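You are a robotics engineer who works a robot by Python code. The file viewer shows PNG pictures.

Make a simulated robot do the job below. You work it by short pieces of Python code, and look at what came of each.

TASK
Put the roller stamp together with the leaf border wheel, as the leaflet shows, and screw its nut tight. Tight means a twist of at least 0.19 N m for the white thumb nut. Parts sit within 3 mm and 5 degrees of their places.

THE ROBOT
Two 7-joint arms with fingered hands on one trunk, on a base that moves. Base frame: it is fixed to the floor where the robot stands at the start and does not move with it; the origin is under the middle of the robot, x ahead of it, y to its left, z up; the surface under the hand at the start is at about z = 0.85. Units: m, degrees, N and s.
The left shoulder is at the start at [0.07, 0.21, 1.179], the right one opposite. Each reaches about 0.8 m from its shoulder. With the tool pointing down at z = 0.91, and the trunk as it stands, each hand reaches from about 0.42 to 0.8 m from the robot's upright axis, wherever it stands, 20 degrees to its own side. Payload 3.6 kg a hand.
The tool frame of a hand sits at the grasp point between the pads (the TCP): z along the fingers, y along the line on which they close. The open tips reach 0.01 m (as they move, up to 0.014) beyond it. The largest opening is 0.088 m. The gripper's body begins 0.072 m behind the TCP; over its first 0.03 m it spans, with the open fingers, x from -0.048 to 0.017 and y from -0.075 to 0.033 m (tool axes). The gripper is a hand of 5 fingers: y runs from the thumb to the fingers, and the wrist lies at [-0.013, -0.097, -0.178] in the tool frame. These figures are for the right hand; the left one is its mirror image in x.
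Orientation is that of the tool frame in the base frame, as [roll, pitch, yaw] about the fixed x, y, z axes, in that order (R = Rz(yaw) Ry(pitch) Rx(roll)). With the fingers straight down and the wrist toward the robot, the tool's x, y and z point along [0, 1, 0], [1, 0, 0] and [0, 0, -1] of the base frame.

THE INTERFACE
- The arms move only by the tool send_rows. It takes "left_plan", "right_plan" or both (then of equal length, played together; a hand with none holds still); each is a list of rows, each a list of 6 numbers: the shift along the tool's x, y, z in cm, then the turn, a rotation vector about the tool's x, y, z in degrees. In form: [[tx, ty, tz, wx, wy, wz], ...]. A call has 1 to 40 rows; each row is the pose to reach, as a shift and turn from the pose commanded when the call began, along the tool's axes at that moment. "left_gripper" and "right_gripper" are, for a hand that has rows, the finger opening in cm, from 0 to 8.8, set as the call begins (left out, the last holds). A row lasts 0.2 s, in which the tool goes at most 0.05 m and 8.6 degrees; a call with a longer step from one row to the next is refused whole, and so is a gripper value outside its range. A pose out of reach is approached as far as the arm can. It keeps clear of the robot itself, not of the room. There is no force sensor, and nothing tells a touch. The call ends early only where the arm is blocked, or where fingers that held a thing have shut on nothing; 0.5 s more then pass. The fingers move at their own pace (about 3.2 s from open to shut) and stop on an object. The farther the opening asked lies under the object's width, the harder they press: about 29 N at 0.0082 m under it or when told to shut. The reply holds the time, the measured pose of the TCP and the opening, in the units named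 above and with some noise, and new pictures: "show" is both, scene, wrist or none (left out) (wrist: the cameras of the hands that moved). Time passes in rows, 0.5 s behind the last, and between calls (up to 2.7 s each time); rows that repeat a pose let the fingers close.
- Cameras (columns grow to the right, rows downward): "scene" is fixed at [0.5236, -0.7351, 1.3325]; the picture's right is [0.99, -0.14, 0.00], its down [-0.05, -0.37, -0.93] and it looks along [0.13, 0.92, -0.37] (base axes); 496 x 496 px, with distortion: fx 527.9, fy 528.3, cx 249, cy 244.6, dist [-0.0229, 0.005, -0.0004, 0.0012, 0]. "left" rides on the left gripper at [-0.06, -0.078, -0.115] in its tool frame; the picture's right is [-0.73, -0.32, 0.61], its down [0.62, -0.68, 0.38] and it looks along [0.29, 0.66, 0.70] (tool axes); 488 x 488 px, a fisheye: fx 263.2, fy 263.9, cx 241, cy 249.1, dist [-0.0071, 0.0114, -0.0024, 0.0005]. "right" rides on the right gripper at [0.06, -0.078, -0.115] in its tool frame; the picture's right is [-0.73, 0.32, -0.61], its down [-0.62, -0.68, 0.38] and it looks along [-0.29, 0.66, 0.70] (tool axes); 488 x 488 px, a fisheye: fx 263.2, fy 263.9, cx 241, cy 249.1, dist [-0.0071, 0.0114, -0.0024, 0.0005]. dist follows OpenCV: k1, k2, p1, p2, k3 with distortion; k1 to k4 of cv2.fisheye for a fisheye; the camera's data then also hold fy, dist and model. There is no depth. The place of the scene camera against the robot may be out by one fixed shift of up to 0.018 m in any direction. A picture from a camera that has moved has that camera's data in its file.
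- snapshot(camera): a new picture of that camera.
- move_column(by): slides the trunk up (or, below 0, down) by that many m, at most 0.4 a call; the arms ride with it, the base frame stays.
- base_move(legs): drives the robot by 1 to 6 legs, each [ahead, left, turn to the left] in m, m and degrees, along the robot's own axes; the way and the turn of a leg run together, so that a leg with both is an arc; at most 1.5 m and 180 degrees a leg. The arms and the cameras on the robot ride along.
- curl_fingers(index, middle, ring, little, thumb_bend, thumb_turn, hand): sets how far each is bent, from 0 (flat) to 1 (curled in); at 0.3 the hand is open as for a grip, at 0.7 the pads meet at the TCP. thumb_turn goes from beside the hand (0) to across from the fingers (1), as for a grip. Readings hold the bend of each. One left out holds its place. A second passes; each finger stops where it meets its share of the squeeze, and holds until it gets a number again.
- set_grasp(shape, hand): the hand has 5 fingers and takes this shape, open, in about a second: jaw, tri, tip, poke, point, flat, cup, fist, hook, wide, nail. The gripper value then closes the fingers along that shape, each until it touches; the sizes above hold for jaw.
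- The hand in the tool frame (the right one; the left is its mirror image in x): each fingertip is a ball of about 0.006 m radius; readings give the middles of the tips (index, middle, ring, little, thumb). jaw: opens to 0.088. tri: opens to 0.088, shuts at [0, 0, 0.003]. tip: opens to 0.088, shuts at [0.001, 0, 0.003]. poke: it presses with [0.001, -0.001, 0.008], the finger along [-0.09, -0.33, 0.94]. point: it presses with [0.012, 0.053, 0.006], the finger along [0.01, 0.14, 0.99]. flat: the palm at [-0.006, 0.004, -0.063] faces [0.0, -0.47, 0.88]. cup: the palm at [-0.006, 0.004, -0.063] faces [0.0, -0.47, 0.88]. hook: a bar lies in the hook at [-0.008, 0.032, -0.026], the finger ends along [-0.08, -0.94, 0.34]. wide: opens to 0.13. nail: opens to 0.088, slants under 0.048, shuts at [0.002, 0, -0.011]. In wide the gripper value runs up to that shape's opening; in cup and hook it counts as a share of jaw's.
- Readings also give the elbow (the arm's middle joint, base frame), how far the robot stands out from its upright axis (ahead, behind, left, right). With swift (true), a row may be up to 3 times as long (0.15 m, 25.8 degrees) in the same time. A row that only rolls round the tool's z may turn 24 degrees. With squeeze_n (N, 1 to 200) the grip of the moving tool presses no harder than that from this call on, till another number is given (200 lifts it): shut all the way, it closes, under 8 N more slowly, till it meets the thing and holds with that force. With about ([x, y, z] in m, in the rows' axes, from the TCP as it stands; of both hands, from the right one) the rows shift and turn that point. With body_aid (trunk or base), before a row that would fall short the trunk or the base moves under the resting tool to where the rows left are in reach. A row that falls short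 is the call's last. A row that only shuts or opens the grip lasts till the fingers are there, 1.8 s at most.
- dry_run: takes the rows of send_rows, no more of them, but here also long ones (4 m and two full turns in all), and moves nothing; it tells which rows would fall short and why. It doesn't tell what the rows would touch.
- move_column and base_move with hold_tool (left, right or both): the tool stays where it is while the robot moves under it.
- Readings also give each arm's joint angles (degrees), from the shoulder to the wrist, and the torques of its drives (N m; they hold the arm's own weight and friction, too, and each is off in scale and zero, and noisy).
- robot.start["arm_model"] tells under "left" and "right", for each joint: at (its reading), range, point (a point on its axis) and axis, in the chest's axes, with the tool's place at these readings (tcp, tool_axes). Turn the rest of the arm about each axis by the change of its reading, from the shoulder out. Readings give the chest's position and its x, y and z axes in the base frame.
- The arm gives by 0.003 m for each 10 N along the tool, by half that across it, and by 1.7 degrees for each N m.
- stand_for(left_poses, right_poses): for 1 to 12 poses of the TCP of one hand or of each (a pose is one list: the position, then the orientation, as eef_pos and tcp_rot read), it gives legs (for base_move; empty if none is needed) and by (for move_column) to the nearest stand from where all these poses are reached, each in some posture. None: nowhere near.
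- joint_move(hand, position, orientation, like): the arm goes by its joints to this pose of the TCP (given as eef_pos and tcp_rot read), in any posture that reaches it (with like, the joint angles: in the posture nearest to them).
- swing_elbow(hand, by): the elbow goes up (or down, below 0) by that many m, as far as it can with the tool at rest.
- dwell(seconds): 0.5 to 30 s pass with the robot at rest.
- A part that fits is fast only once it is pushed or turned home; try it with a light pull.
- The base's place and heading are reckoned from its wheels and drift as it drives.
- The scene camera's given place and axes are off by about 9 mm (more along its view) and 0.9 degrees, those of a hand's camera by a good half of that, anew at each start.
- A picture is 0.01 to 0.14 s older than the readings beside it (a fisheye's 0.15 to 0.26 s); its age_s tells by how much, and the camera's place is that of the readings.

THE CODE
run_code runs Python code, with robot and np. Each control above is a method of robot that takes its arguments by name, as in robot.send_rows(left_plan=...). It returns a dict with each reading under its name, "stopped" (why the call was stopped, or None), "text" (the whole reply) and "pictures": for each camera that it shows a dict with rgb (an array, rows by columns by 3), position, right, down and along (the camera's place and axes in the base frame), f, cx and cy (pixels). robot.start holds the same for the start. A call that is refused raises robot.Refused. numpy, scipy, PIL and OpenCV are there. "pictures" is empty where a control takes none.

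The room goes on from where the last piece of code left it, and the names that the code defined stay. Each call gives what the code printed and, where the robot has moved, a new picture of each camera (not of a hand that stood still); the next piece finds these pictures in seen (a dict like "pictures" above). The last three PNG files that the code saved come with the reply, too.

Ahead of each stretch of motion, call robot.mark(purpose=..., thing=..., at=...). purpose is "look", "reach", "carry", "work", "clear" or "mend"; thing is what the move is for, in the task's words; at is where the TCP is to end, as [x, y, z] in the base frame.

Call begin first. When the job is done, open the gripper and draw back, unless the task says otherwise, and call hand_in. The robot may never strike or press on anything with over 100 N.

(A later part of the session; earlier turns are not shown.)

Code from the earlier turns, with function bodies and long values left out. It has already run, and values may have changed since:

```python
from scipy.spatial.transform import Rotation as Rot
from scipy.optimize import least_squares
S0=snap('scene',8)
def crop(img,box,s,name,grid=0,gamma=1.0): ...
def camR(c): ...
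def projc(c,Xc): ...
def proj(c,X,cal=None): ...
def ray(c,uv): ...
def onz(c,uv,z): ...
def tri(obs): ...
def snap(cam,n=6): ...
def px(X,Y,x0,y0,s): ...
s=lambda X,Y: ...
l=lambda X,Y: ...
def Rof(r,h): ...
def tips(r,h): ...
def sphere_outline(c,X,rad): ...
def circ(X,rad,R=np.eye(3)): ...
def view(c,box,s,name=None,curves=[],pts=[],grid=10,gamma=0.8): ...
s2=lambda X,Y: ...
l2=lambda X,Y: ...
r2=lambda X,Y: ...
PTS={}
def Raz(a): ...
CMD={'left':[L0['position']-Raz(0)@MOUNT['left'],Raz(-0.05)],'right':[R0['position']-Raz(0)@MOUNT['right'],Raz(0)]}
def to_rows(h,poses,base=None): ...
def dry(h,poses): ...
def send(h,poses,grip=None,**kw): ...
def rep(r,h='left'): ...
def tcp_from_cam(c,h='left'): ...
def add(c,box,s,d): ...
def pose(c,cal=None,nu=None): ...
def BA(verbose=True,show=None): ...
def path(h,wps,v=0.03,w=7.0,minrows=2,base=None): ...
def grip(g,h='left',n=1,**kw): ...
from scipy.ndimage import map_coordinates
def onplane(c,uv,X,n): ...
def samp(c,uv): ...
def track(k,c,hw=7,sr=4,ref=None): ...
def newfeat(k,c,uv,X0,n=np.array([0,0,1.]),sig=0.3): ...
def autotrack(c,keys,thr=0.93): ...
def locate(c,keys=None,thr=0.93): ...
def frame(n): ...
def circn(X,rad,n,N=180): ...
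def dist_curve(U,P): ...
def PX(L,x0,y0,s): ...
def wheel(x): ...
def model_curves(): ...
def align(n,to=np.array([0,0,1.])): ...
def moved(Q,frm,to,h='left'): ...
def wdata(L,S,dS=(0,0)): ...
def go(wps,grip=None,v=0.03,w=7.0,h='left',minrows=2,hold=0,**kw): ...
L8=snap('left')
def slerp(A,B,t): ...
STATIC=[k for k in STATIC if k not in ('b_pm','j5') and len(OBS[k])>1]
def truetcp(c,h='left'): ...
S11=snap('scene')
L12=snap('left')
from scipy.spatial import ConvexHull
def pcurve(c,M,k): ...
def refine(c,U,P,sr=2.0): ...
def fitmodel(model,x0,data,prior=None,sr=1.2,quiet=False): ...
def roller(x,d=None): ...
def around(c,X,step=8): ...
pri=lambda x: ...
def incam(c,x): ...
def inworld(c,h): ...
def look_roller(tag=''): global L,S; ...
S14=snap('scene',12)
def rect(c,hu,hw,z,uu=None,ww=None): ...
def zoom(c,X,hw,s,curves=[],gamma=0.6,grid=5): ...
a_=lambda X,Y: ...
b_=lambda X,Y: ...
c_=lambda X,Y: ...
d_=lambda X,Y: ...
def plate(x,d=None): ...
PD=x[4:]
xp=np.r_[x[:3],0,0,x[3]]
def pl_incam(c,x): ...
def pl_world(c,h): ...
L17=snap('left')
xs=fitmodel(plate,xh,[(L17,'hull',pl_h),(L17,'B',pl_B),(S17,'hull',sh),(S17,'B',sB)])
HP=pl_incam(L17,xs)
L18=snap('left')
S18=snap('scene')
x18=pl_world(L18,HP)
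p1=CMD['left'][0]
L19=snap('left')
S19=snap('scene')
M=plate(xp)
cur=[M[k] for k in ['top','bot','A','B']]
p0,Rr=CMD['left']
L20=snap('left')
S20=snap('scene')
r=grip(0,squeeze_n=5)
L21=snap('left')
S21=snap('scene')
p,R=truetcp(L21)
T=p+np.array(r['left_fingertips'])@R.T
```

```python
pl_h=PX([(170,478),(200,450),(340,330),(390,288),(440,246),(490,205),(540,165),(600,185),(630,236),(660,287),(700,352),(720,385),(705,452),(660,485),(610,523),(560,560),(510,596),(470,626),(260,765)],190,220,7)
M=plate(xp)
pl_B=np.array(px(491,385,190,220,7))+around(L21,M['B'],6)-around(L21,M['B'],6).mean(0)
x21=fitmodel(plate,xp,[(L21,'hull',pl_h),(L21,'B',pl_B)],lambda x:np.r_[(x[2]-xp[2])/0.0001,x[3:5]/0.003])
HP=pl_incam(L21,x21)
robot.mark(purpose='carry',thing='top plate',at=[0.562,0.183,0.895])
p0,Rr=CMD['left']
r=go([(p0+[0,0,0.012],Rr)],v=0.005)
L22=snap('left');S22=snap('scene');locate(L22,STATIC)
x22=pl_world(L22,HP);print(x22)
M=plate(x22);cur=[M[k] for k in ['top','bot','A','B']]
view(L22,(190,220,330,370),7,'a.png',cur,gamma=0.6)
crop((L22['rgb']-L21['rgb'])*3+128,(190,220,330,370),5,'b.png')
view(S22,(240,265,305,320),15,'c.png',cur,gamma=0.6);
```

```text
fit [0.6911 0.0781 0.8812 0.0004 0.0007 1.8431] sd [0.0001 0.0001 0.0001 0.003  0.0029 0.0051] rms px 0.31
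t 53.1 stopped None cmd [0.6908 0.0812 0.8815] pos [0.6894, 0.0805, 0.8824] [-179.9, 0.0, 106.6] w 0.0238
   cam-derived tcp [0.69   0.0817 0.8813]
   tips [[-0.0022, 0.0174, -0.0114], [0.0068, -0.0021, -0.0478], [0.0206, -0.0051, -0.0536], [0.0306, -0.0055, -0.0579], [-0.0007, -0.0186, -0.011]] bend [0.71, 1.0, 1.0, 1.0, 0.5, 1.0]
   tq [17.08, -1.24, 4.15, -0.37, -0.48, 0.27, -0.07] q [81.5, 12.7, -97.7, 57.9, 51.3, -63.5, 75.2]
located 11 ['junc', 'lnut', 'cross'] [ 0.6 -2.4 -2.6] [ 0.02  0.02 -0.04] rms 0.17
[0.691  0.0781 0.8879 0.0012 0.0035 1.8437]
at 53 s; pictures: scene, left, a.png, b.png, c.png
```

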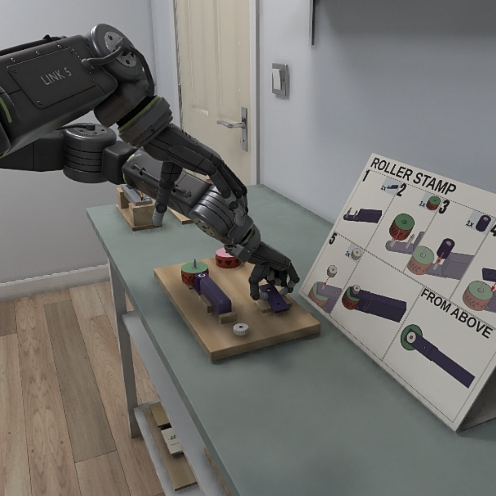

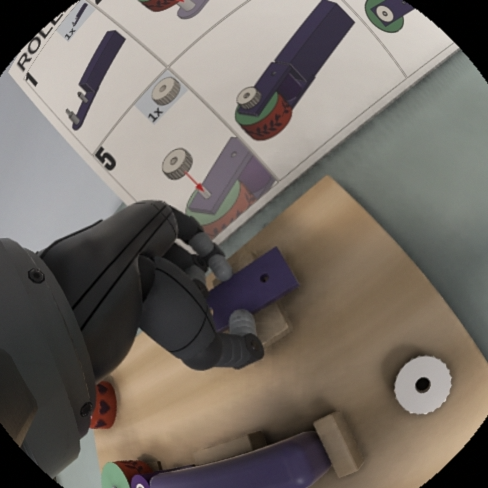

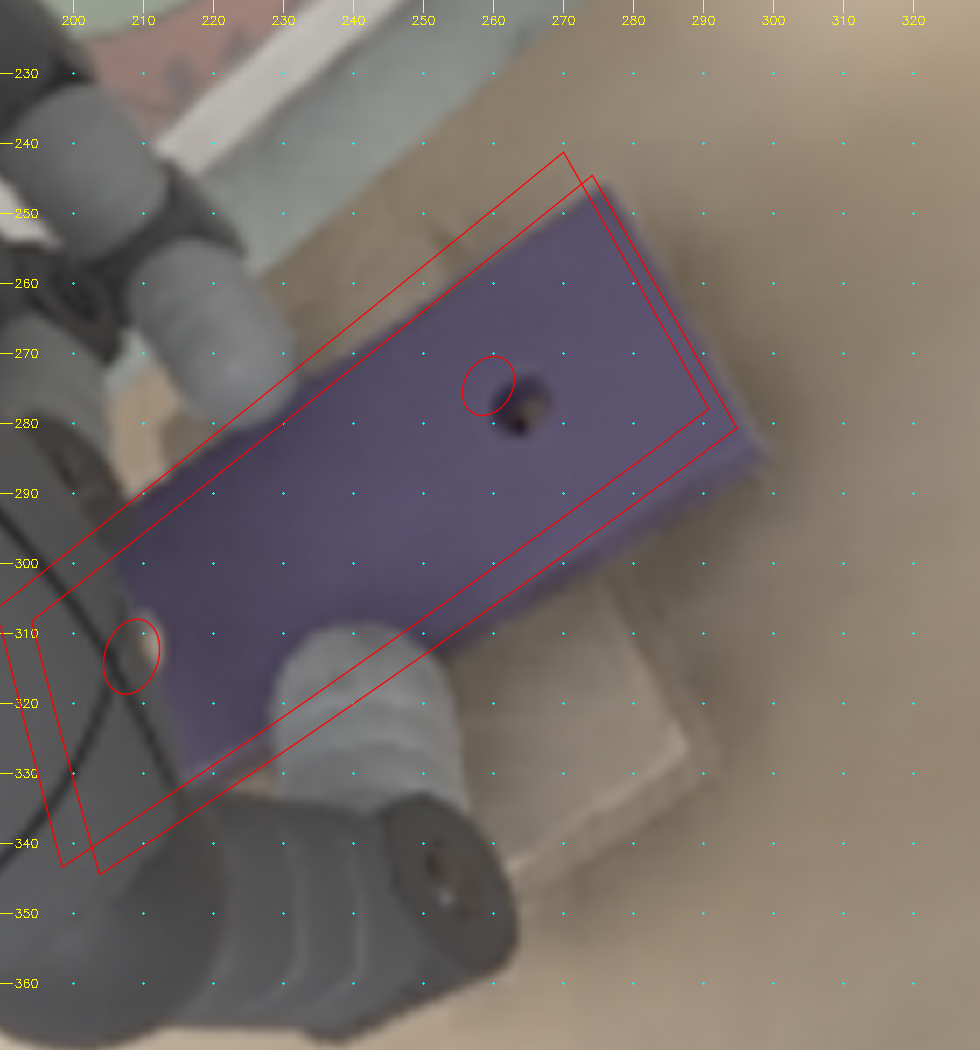

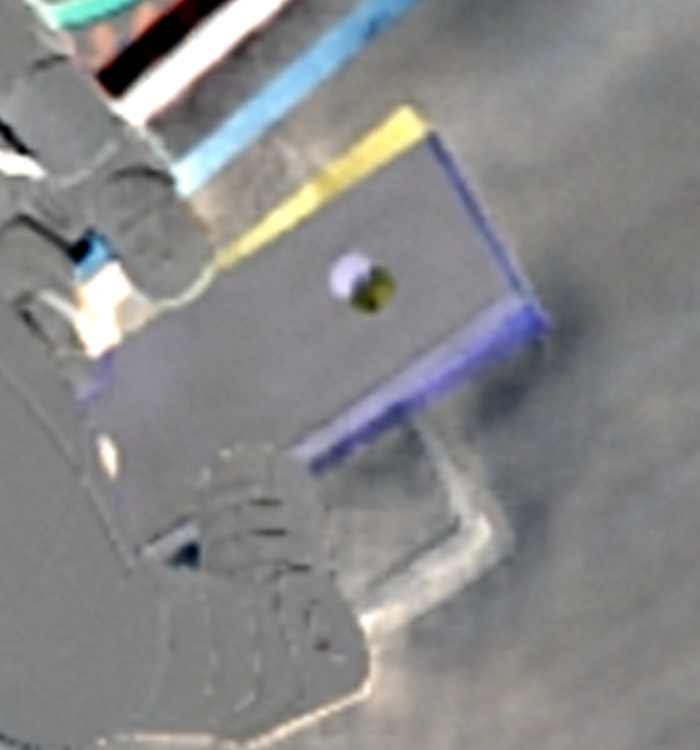

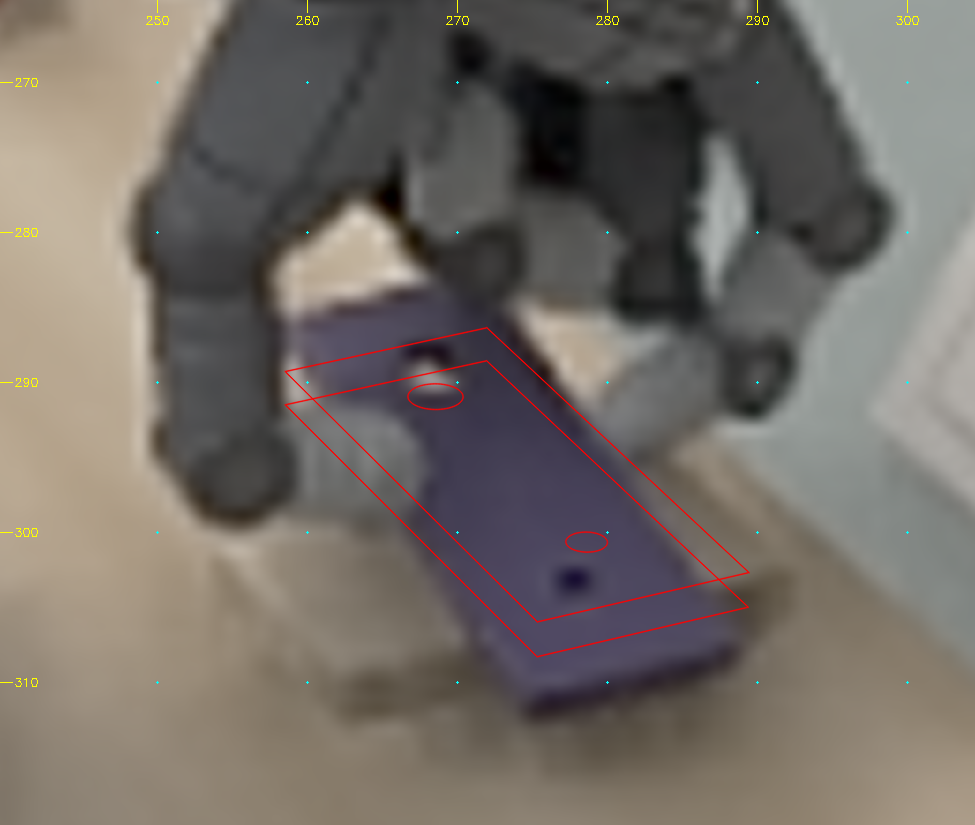

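```python
pl_h=PX([(160,482),(200,455),(340,360),(390,326),(440,292),(490,258),(560,210),(635,230),(670,290),(700,340),(740,408),(745,482),(700,512),(650,543),(600,574),(550,604),(480,644),(250,775)],190,220,7)
pl_B=np.array(px(521,406,190,220,7))+around(L22,M['B'],6)-around(L22,M['B'],6).mean(0)
sB=np.array(px(574,579,240,265,15))+around(S22,M['B'],6)-around(S22,M['B'],6).mean(0)
sh=PX([(330,315),(370,302),(410,291),(540,345),(570,392),(640,492),(670,535),(420,552),(450,602),(490,665),(560,715),(620,700),(690,678)],240,265,15)
xh=fitmodel(plate,x22+[0,0,0,0.25,0.07,0],[(L22,'hull',pl_h),(L22,'B',pl_B)])
xs=fitmodel(plate,xh,[(S22,'hull',sh)],lambda x:np.r_[(x[:2]-x22[:2])/0.0005,(proj(S22,plate(x)['B'][:-1].mean(0))[0]-px(574,579,240,265,15))/0.15,(proj(S22,plate(x)['A'][:-1].mean(0))[0]-px(428,366,240,265,15))/0.3])
for x in [xh,xs]:
    M=plate(x);print(np.degrees(np.arcsin(M['R'][2,:2])),np.degrees(x[5]),'bottom at rest edge',x[:3]-0.018*M['R'][:,0]-PD[2]*M['R'][:,2])
M=plate(xh);cur=[M[k] for k in ['top','bot','A','B']]
p,R=truetcp(L22);T=p+np.array(r['left_fingertips'])@R.T;print(p,(T[[0,4]]-xh[:3])@M['R'])
view(L22,(190,220,330,370),7,'a.png',cur,gamma=0.6)
M=plate(xs);cur=[M[k] for k in ['top','bot','A','B']]
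view(S22,(240,265,305,320),15,'c.png',cur,gamma=0.6);
```

```text
fit [0.6908 0.0778 0.8859 0.1377 0.0147 1.8469] sd [0.0008 0.0006 0.0014 0.0177 0.028  0.0145] rms px 0.31
fit [0.69   0.0783 0.8877 0.2554 0.0277 1.8422] sd [0.0003 0.0005 0.0004 0.017  0.0442 0.0145] rms px 0.35
[ 7.8209 -1.3341] 105.8191814808631 bottom at rest edge [0.6956 0.0613 0.879 ]
[14.521  -2.3694] 105.55264881353729 bottom at rest edge [0.6947 0.0626 0.8787]
[0.6904 0.0792 0.8785] [[-0.0001 -0.0176  0.0036]
 [ 0.0011  0.0184  0.004 ]]
at 53 s; pictures: a.png, c.png
```

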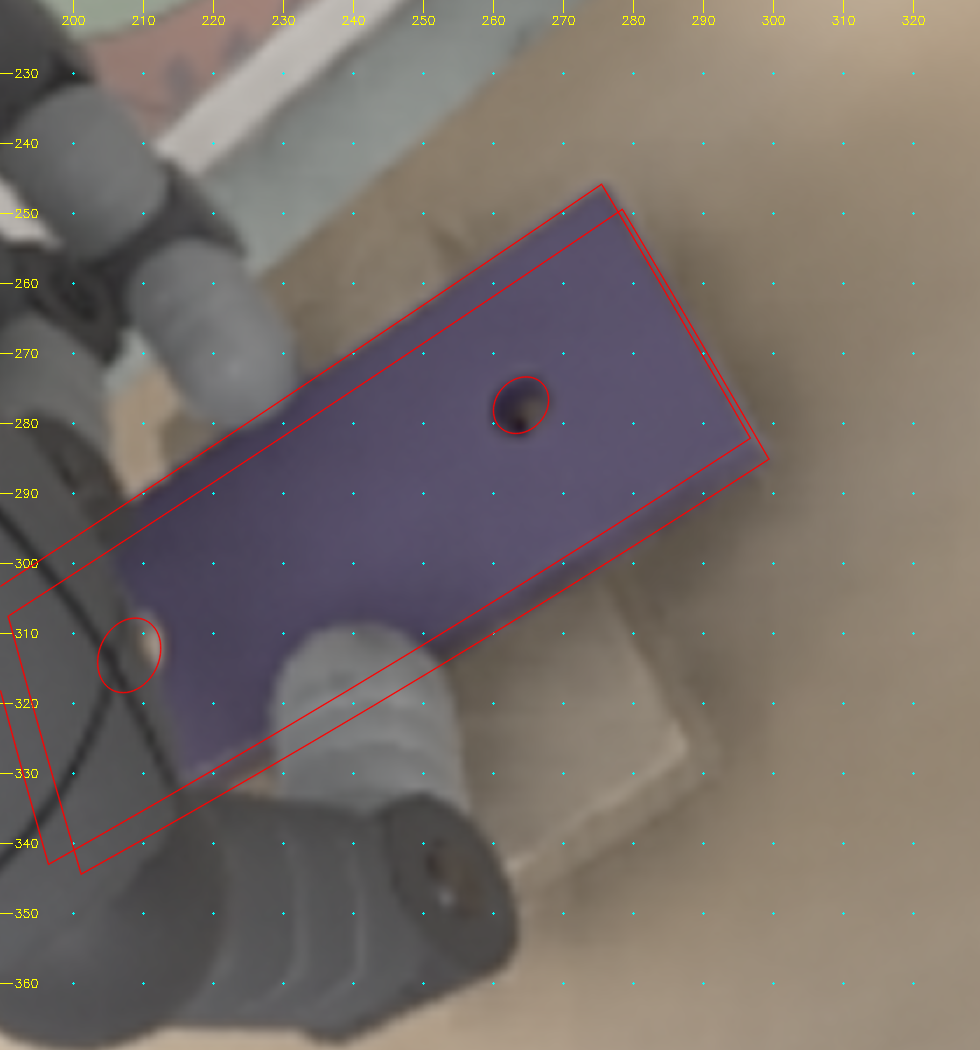

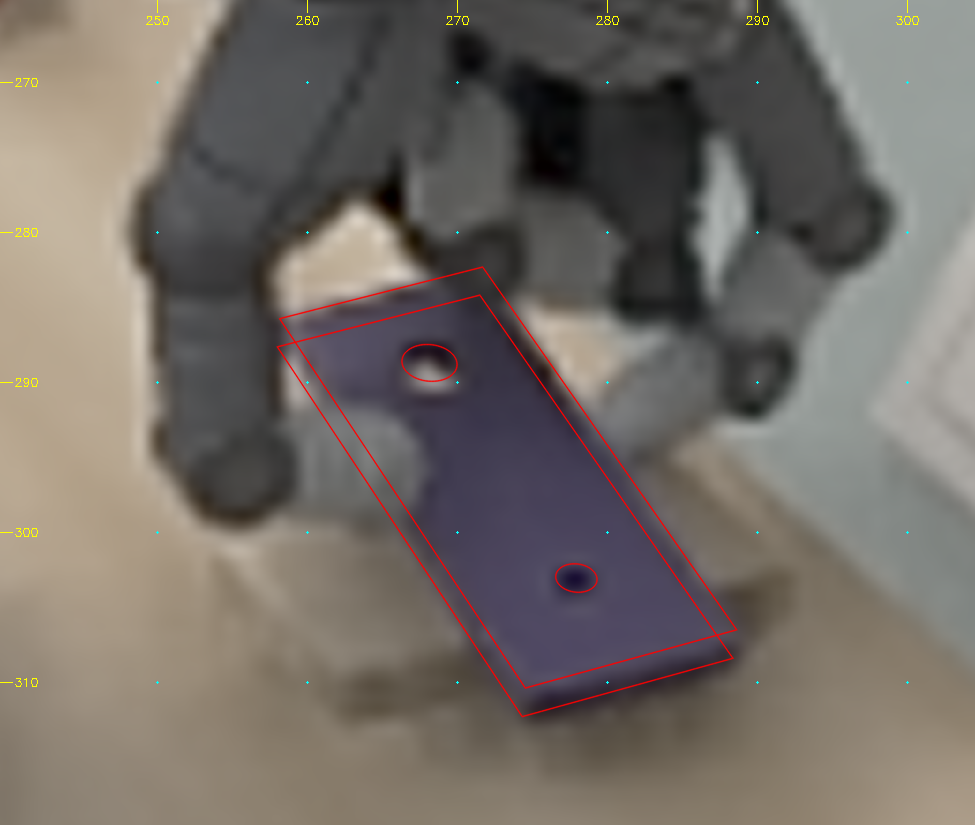

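```python
L23=snap('left');S23=snap('scene');locate(L23,STATIC)
M=plate(xs);cur=[M[k] for k in ['top','bot','A','B']]
view(L23,(190,220,330,370),7,'a.png',cur,gamma=0.6)
view(S23,(240,265,305,320),15,'c.png',cur,gamma=0.6);
```

```text
located 11 ['junc', 'lnut', 'cross'] [ 0.6 -2.4 -2.6] [ 0.02  0.03 -0.04] rms 0.17
at 53 s; pictures: a.png, c.png
```

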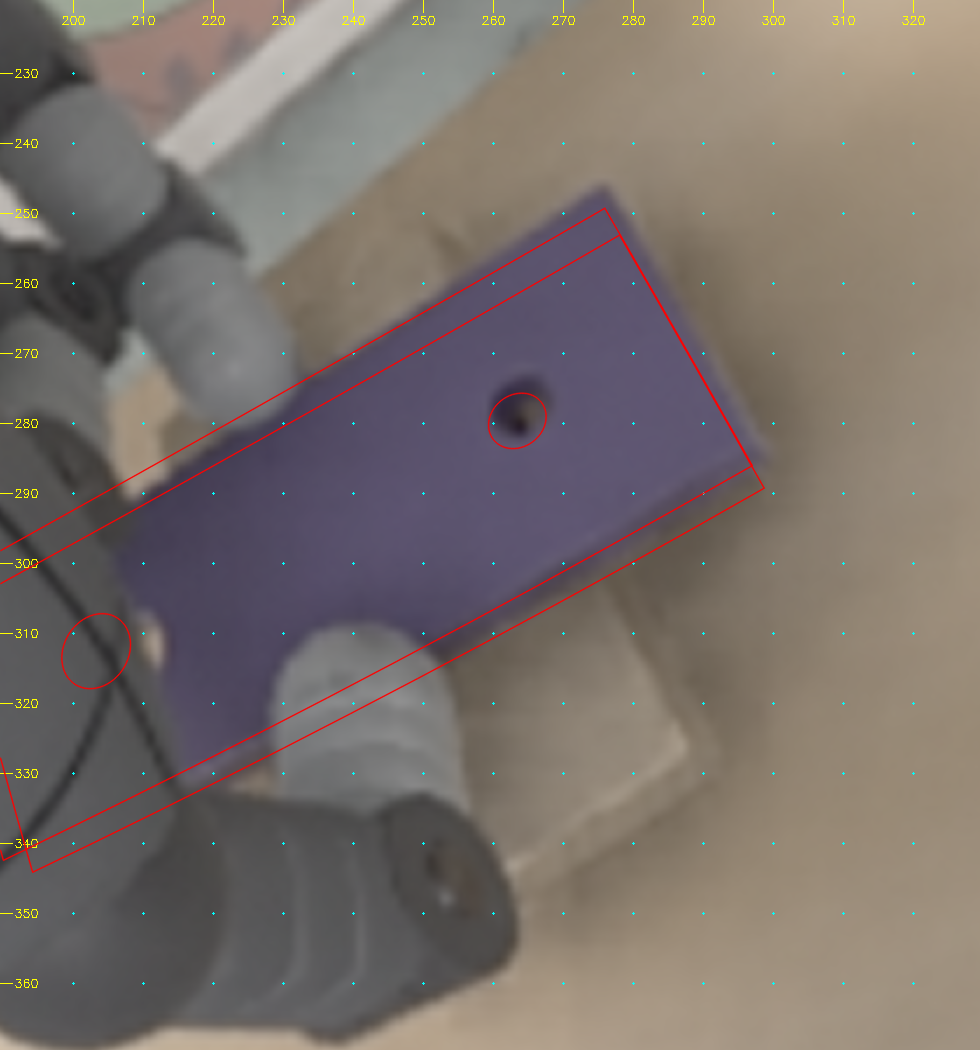

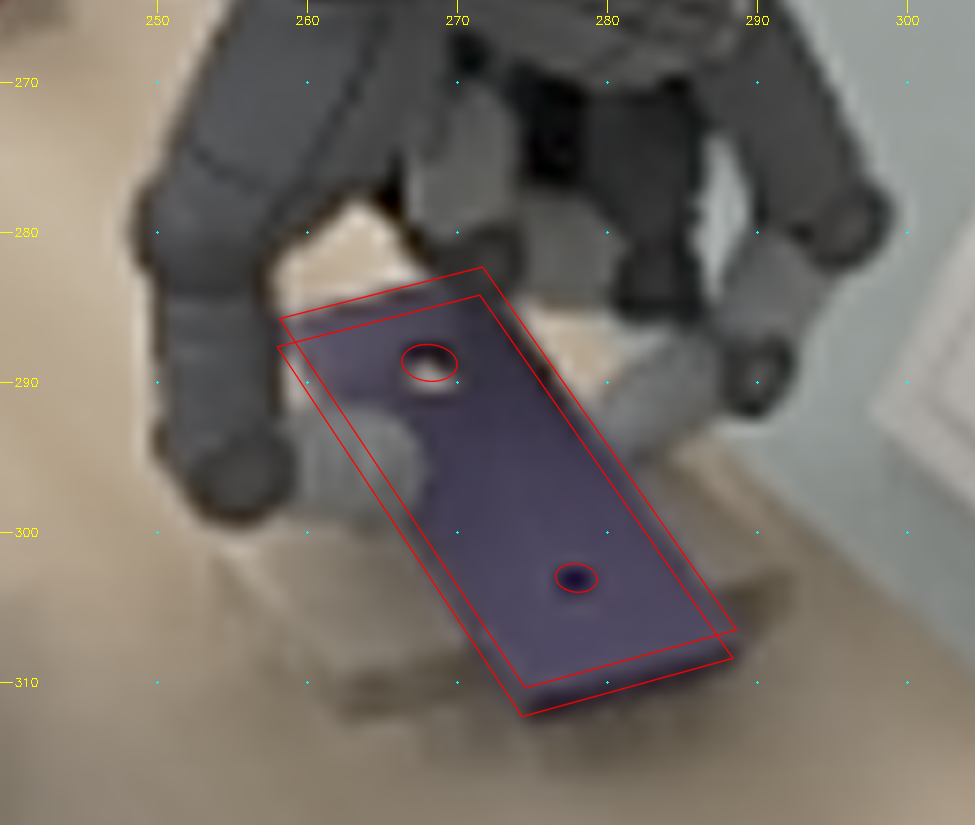

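```python
HP=pl_incam(L22,xs)
p0,Rr=CMD['left']
r=go([(p0+[0,0,0.006],Rr)],v=0.003)
L24=snap('left');S24=snap('scene');locate(L24,STATIC)
x24=pl_world(L24,HP);print(x24)
M=plate(x24);cur=[M[k] for k in ['top','bot','A','B']]
view(L24,(190,220,330,370),7,'a.png',cur,gamma=0.6)
view(S24,(240,265,305,320),15,'c.png',cur,gamma=0.6);
```

```text
t 53.9 stopped None cmd [0.6908 0.0812 0.8875] pos [0.6905, 0.0793, 0.8887] [-179.9, 0.0, 106.6] w 0.0238
   cam-derived tcp [0.6907 0.0809 0.8881]
   tips [[-0.0022, 0.0174, -0.0114], [0.0068, -0.0021, -0.0478], [0.0206, -0.0051, -0.0536], [0.0306, -0.0055, -0.0579], [-0.0007, -0.0186, -0.011]] bend [0.71, 1.0, 1.0, 1.0, 0.5, 1.0]
   tq [16.9, -0.3, 4.82, 0.09, -0.45, 0.13, -0.06] q [82.0, 13.0, -97.3, 58.5, 51.6, -64.2, 74.9]
located 12 ['junc', 'lnut', 'cross'] [-0.2 -1.7 -2.5] [ 0.1   0.01 -0.  ] rms 0.2
[0.6897 0.0782 0.8945 0.2552 0.0292 1.8418]
at 54 s; pictures: scene, left, a.png, c.png
```

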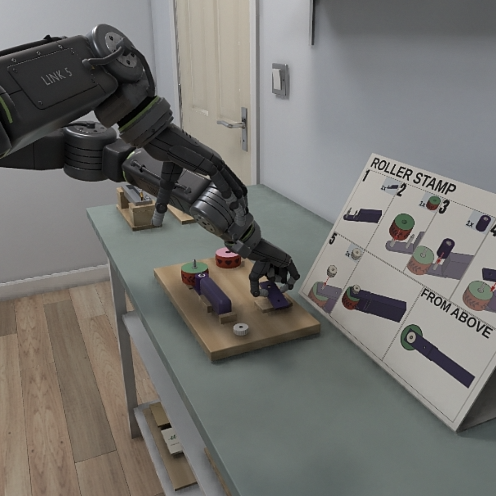

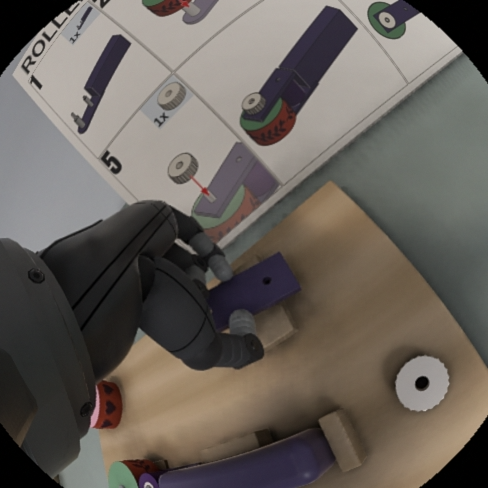

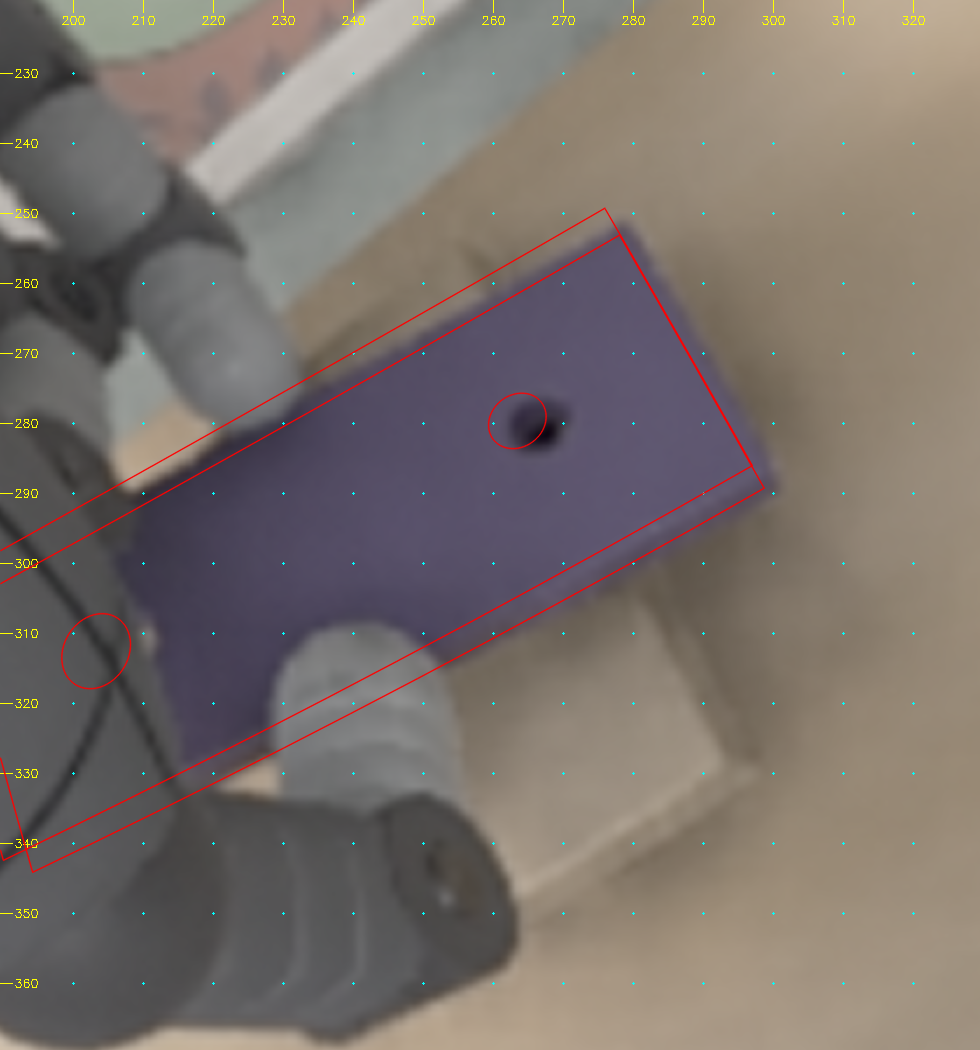

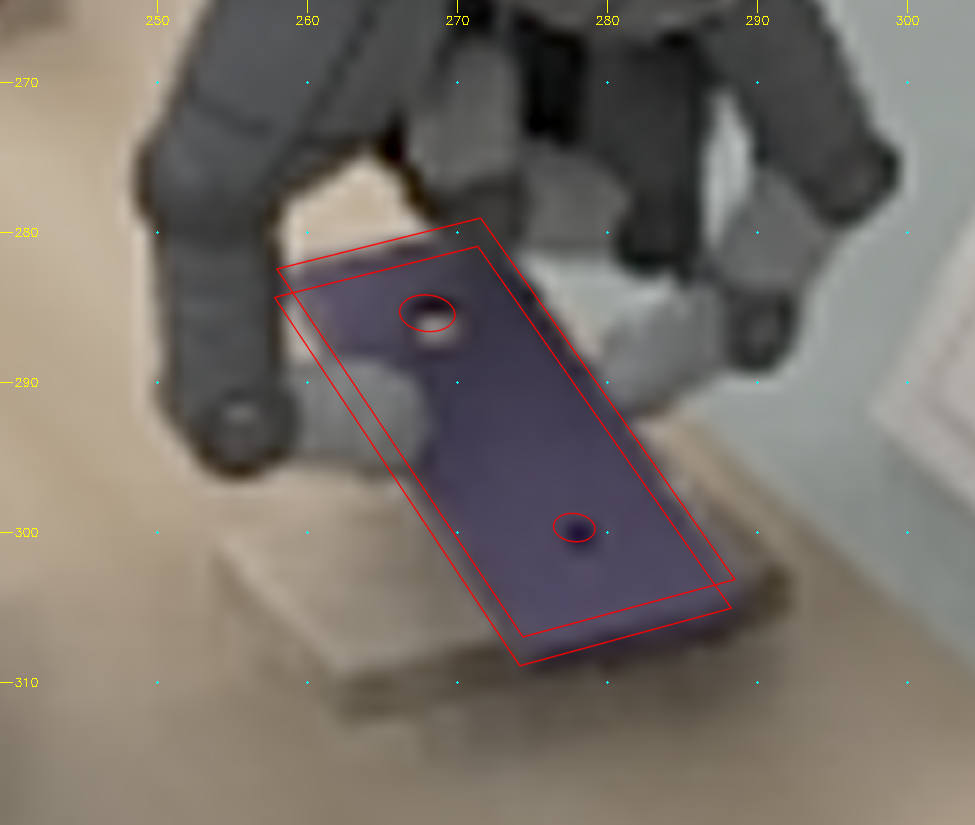

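```python
pl_h=PX([(160,476),(200,452),(340,377),(390,350),(440,323),(490,296),(570,250),(650,262),(680,315),(710,368),(750,438),(745,510),(700,534),(650,561),(600,587),(550,613),(480,650),(250,767)],190,220,7)
pl_B=np.array(px(538,425,190,220,7))+around(L24,M['B'],6)-around(L24,M['B'],6).mean(0)
xh=fitmodel(plate,x24,[(L24,'hull',pl_h),(L24,'B',pl_B)])
xs=fitmodel(plate,xh,[(L24,'hull',pl_h),(L24,'B',pl_B)],lambda x:np.r_[(proj(S24,plate(x)['B'][:-1].mean(0))[0]-px(577,531,240,265,15))/0.15,(proj(S24,plate(x)['A'][:-1].mean(0))[0]-px(433,320,240,265,15))/0.3])
for x in [xh,xs]:
    M=plate(x);print(np.degrees(np.arcsin(M['R'][2,:2])),np.degrees(x[5]))
HP=pl_incam(L24,xs)
SH=np.array([0.0008,0.0002,0]); AX=PTS['axle']+SH; PN=PTS['pin']+SH
def target_plate(zb):
    d=AX-PN; az=np.arctan2(d[1],d[0]); Rz=Rot.from_rotvec([0,0,az]).as_matrix()
    c=np.r_[AX[:2],zb+PD[2]]-PD[3]*Rz[:,0]; return c,Rz
c_t,Rz=target_plate(AX[2]+0.0025)
tp,tR=moved(Rz@plate(xs)['R'].T,xs[:3],c_t); tp=tp+[0,-0.001,-0.002]; print(tp)
p0,Rr=CMD['left']
P_=path('left',[(p0+[-0.012,0.008,0.022],slerp(Rr,tR,0.15)),(0.3*p0+0.7*tp+[0,0,0.018],slerp(Rr,tR,0.9)),(tp,tR)],v=0.018)
print(dry('left',P_)['text'])
r=send('left',P_+[P_[-1]])
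L25=snap('left');S25=snap('scene');locate(L25,STATIC+['nut'])
x25=pl_world(L25,HP);print(x25)
M=plate(x25);print(M['Ab'],AX,M['Bb'],PN)
def pins(): return [circ(AX,0.0028),circ([*AX[:2],0.899],0.0058),circ(PN,0.002),circ([*PN[:2],0.898],0.0063),circ([*PN[:2],0.898],0.0129),circ([*AX[:2],0.898],0.0258)]
cur=[M[k] for k in ['top','bot','A','B']]+pins()
view(L25,(190,220,330,370),7,'a.png',cur,gamma=0.6)
view(S25,(170,235,235,295),15,'c.png',cur,gamma=0.6);
```

```text
fit [0.6889 0.0763 0.8948 0.2752 0.1306 1.8642] sd [0.0005 0.0004 0.0009 0.0168 0.0175 0.0108] rms px 0.22
fit [0.6893 0.0766 0.8942 0.2605 0.1191 1.8529] sd [0.0003 0.0003 0.0007 0.0185 0.014  0.0115] rms px 0.33
[17.2499  2.5631] 106.80900461192921
[16.2278  2.3678] 106.1618621579717
[0.5641 0.1841 0.9124]
every row is in reach
left fingertips at the last pose, as now bent (base frame): [[0.58, 0.189, 0.926], [0.554, 0.201, 0.958], [0.547, 0.215, 0.958], [0.543, 0.225, 0.96], [0.544, 0.179, 0.924]]
t 58.0 stopped None cmd [0.5641 0.1841 0.9124] pos [0.563, 0.1827, 0.9135] [177.6, 16.0, 106.3] w 0.0238
   cam-derived tcp [0.5636 0.1837 0.9139]
   tips [[-0.0022, 0.0174, -0.0114], [0.0068, -0.0021, -0.0478], [0.0206, -0.0051, -0.0536], [0.0306, -0.0055, -0.0579], [-0.0007, -0.0186, -0.011]] bend [0.71, 1.0, 1.0, 1.0, 0.5, 1.0]
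   tq [11.78, 0.55, 5.85, 0.79, -0.49, 0.27, -0.05] q [80.8, 53.8, -96.2, 111.5, 39.5, -60.2, 95.7]
located 13 ['junc', 'k3', 'lnut', 'cross', 'nut'] [ 0.9 -2.3 -0.2] [ 0.08 -0.01 -0.09] rms 0.11
[ 0.5625  0.1819  0.9229  0.0049 -0.0026  1.8568]
[0.5567 0.2017 0.9184] [0.556  0.2021 0.9147] [0.5681 0.1629 0.9183] [0.5673 0.1632 0.9041]
at 58 s; pictures: scene, left, a.png, c.png
```

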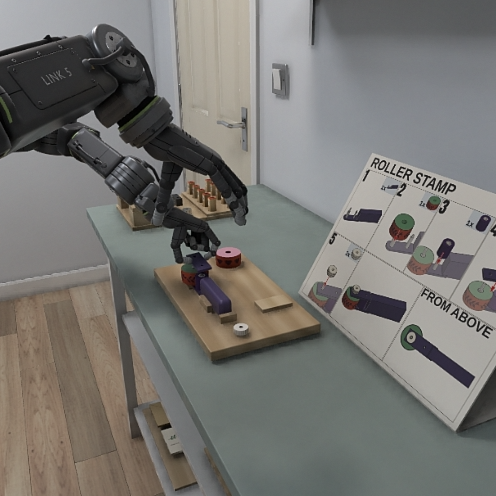

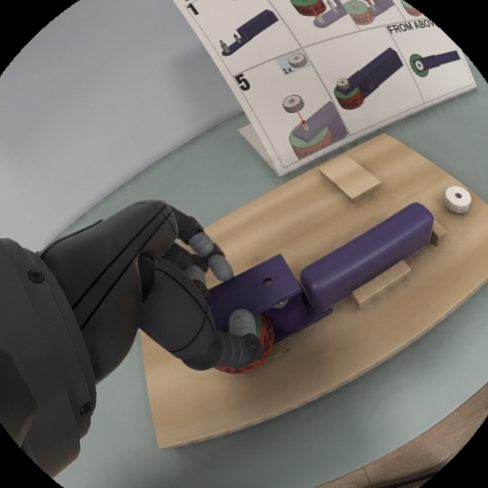

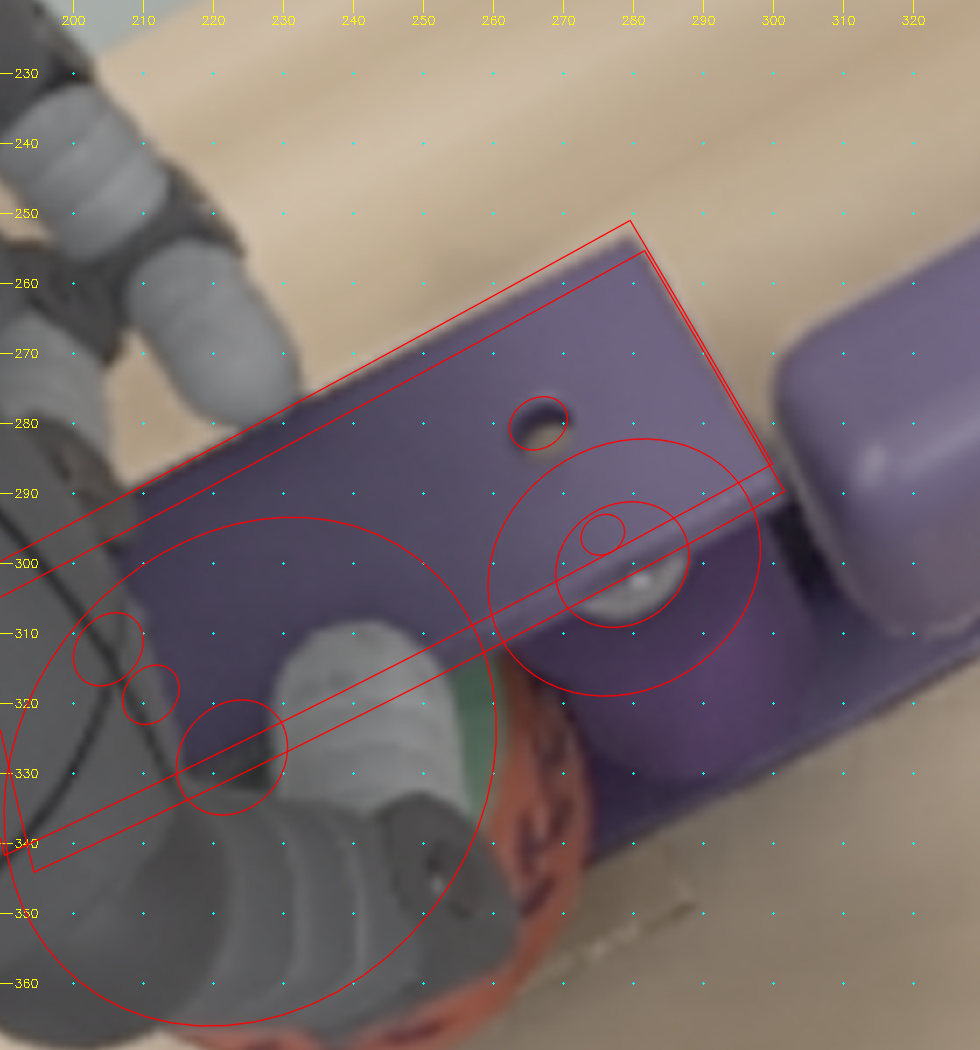

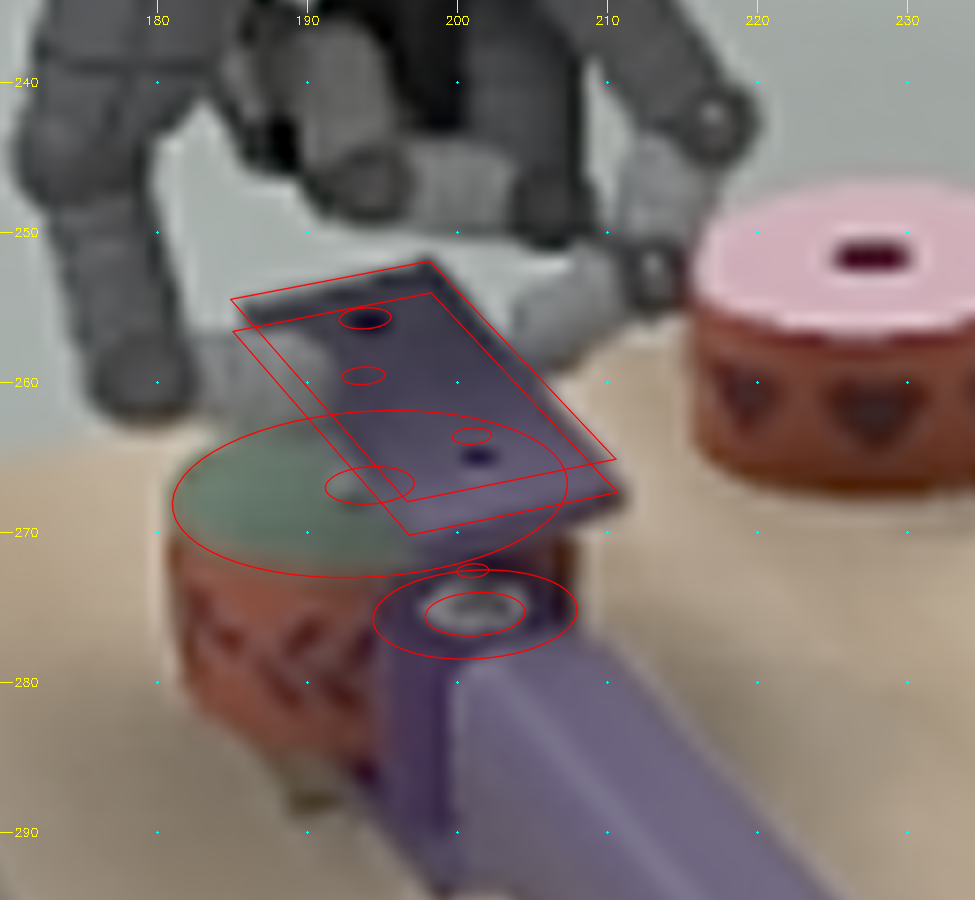

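```python
def blob(c,uv,rx=3.2,ry=1.8):
    g=c['rgb'].mean(2); x0,y0=int(round(uv[0])),int(round(uv[1])); hx,hy=int(rx+1),int(ry+1)
    Y,X=np.mgrid[y0-hy:y0+hy+1,x0-hx:x0+hx+1]; V=g[Y,X]; m=((X-uv[0])/(rx+.5))**2+((Y-uv[1])/(ry+.5))**2<=1
    f=lambda p:(p[0]+p[1]*(X-x0)+p[2]*(Y-y0)-p[3]*np.exp(-((X-p[4])/p[6])**2/2-((Y-p[5])/p[7])**2/2)-V)[m]
    s_=least_squares(f,[V.mean(),0,0,V.mean()-V.min(),uv[0],uv[1],1,0.6]); return s_.x[4:6]
pl_h=PX([(160,476),(200,456),(340,384),(390,358),(440,332),(490,306),(570,266),(650,265),(680,318),(710,372),(750,440),(745,517),(700,540),(650,564),(600,589),(550,613),(480,648)],190,220,7)
pl_B=np.array(px(542,427,190,220,7))+around(L25,M['B'],6)-around(L25,M['B'],6).mean(0)
def fit_plate(L,S,x0,uA,uB,useA=True):
    a=blob(S,uA);b=blob(S,uB,2.6,1.6); print('blobs',a,b)
    def pri(x):
        M=plate(x); return np.r_[(proj(S,M['B'][:-1].mean(0))[0]-b)/0.12,(proj(S,M['A'][:-1].mean(0))[0]-a)/(0.12 if useA else 100)]
    xh=fitmodel(plate,x0,[(L,'hull',pl_h),(L,'B',pl_B)])
    xs=fitmodel(plate,xh,[(L,'hull',pl_h),(L,'B',pl_B)],pri)
    print('res',pri(xs))
    for x in [xh,xs]:
        M=plate(x);print('tilt',np.degrees(np.arcsin(M['R'][2,:2])).round(1),np.degrees(x[5]).round(1),'A-ax',((M['Ab']-AX)*1000).round(2),'B-pin',((M['Bb']-PN)*1000).round(2))
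    return xs
xs=fit_plate(L25,S25,x25,px(368,320,170,235,15),px(478,456,170,235,15))
# handle shift: scene template matching S11 -> S14/S24 ; hand camera edges L12 -> L25
def shift2d(c1,c2,box):
    x0,y0,x1,y1=box; Y,X=np.mgrid[y0:y1,x0:x1]; U=np.c_[X.ravel(),Y.ravel()].astype(float)
    def sm(c,U): return np.stack([map_coordinates(c['rgb'][:,:,i],[U[:,1],U[:,0]],order=3) for i in range(3)],1)
    f=lambda p:(sm(c2,U+p[:2]/2)*p[2]+p[3]-sm(c1,U-p[:2]/2)).ravel()
    return least_squares(f,[0.2,0,1,0],diff_step=None,loss='soft_l1',f_scale=3).x
print('axle',shift2d(S11,S14,(189,256,199,270)),'handle',shift2d(S11,S14,(200,284,228,300)),'axle S0',shift2d(S0,S11,(200,284,228,300)))
u=(PTS['axle']-PTS['pin']);u[2]=0;u/=np.linalg.norm(u)
def handle(x,d):
    Rz=Rot.from_rotvec([0,0,np.arctan2(u[1],u[0])+x[2]]).as_matrix(); o=np.r_[PTS['pin'][:2]+x[:2],0]
    if not hasattr(handle,'S'):
        g=np.random.default_rng(0).normal(size=(1500,3)); handle.S=g/np.linalg.norm(g,axis=1)[:,None]
    Sg=handle.S; r_=d[5]
    P=np.c_[np.where(Sg[:,0]>0,d[0]-r_,d[1]+r_),np.where(Sg[:,1]>0,d[2]-r_,d[3]+r_),np.where(Sg[:,2]>0,d[4]-r_,0.869+r_)]+r_*Sg
    return {'hull':o+P@Rz.T,'edge':o+np.linspace([-0.03,d[6],0.869],[0.04,d[6],0.869],30)@Rz.T}
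HD=np.array([-0.016,-0.126,0.011,-0.011,0.903,0.005,0.014])
for c,nm in [(L12,'a.png'),(L25,'b.png'),(L8,'c.png')]:
    Mh=handle(np.zeros(3),HD);P=pcurve(c,Mh,'hull');b=(int(P[:,0].min()-30),int(P[:,1].min()-10),int(P[:,0].max()+10),int(P[:,1].max()+40));print(b)
    v=ConvexHull(proj(c,Mh['hull'])).vertices
    view(c,b,6,nm,[Mh['hull'][np.r_[v,v[0]]],Mh['edge']],gamma=0.6)
```

```text
blobs [194.1679 256.1025] [201.4499 264.6551]
fit [0.563  0.1822 0.9219 0.0347 0.0056 1.848 ] sd [0.0008 0.0002 0.0012 0.0186 0.0218 0.0138] rms px 0.46
fit [ 0.5633  0.1822  0.9213  0.0469 -0.0069  1.8574] sd [0.0001 0.0001 0.0002 0.0089 0.0107 0.0069] rms px 0.52
res [ 0.016  -0.1656  0.9033 -0.5444]
tilt [ 2.  -0.2] 105.9 A-ax [1.36 0.02 3.29] B-pin [ 1.13  0.1  12.51]
tilt [ 2.5 -1.1] 106.4 A-ax [1.5  0.03 2.9 ] B-pin [ 1.65  0.24 11.79]
axle [  0.537   -0.2043   1.2986 -44.8354] handle [-3.3459  1.1345  0.365  46.9836] axle S0 [ 0.0938 -0.0569  0.9906  5.6592]
(246, 161, 421, 350)
(266, 190, 447, 354)
(244, 110, 362, 280)
at 58 s; pictures: a.png, b.png, c.png
```

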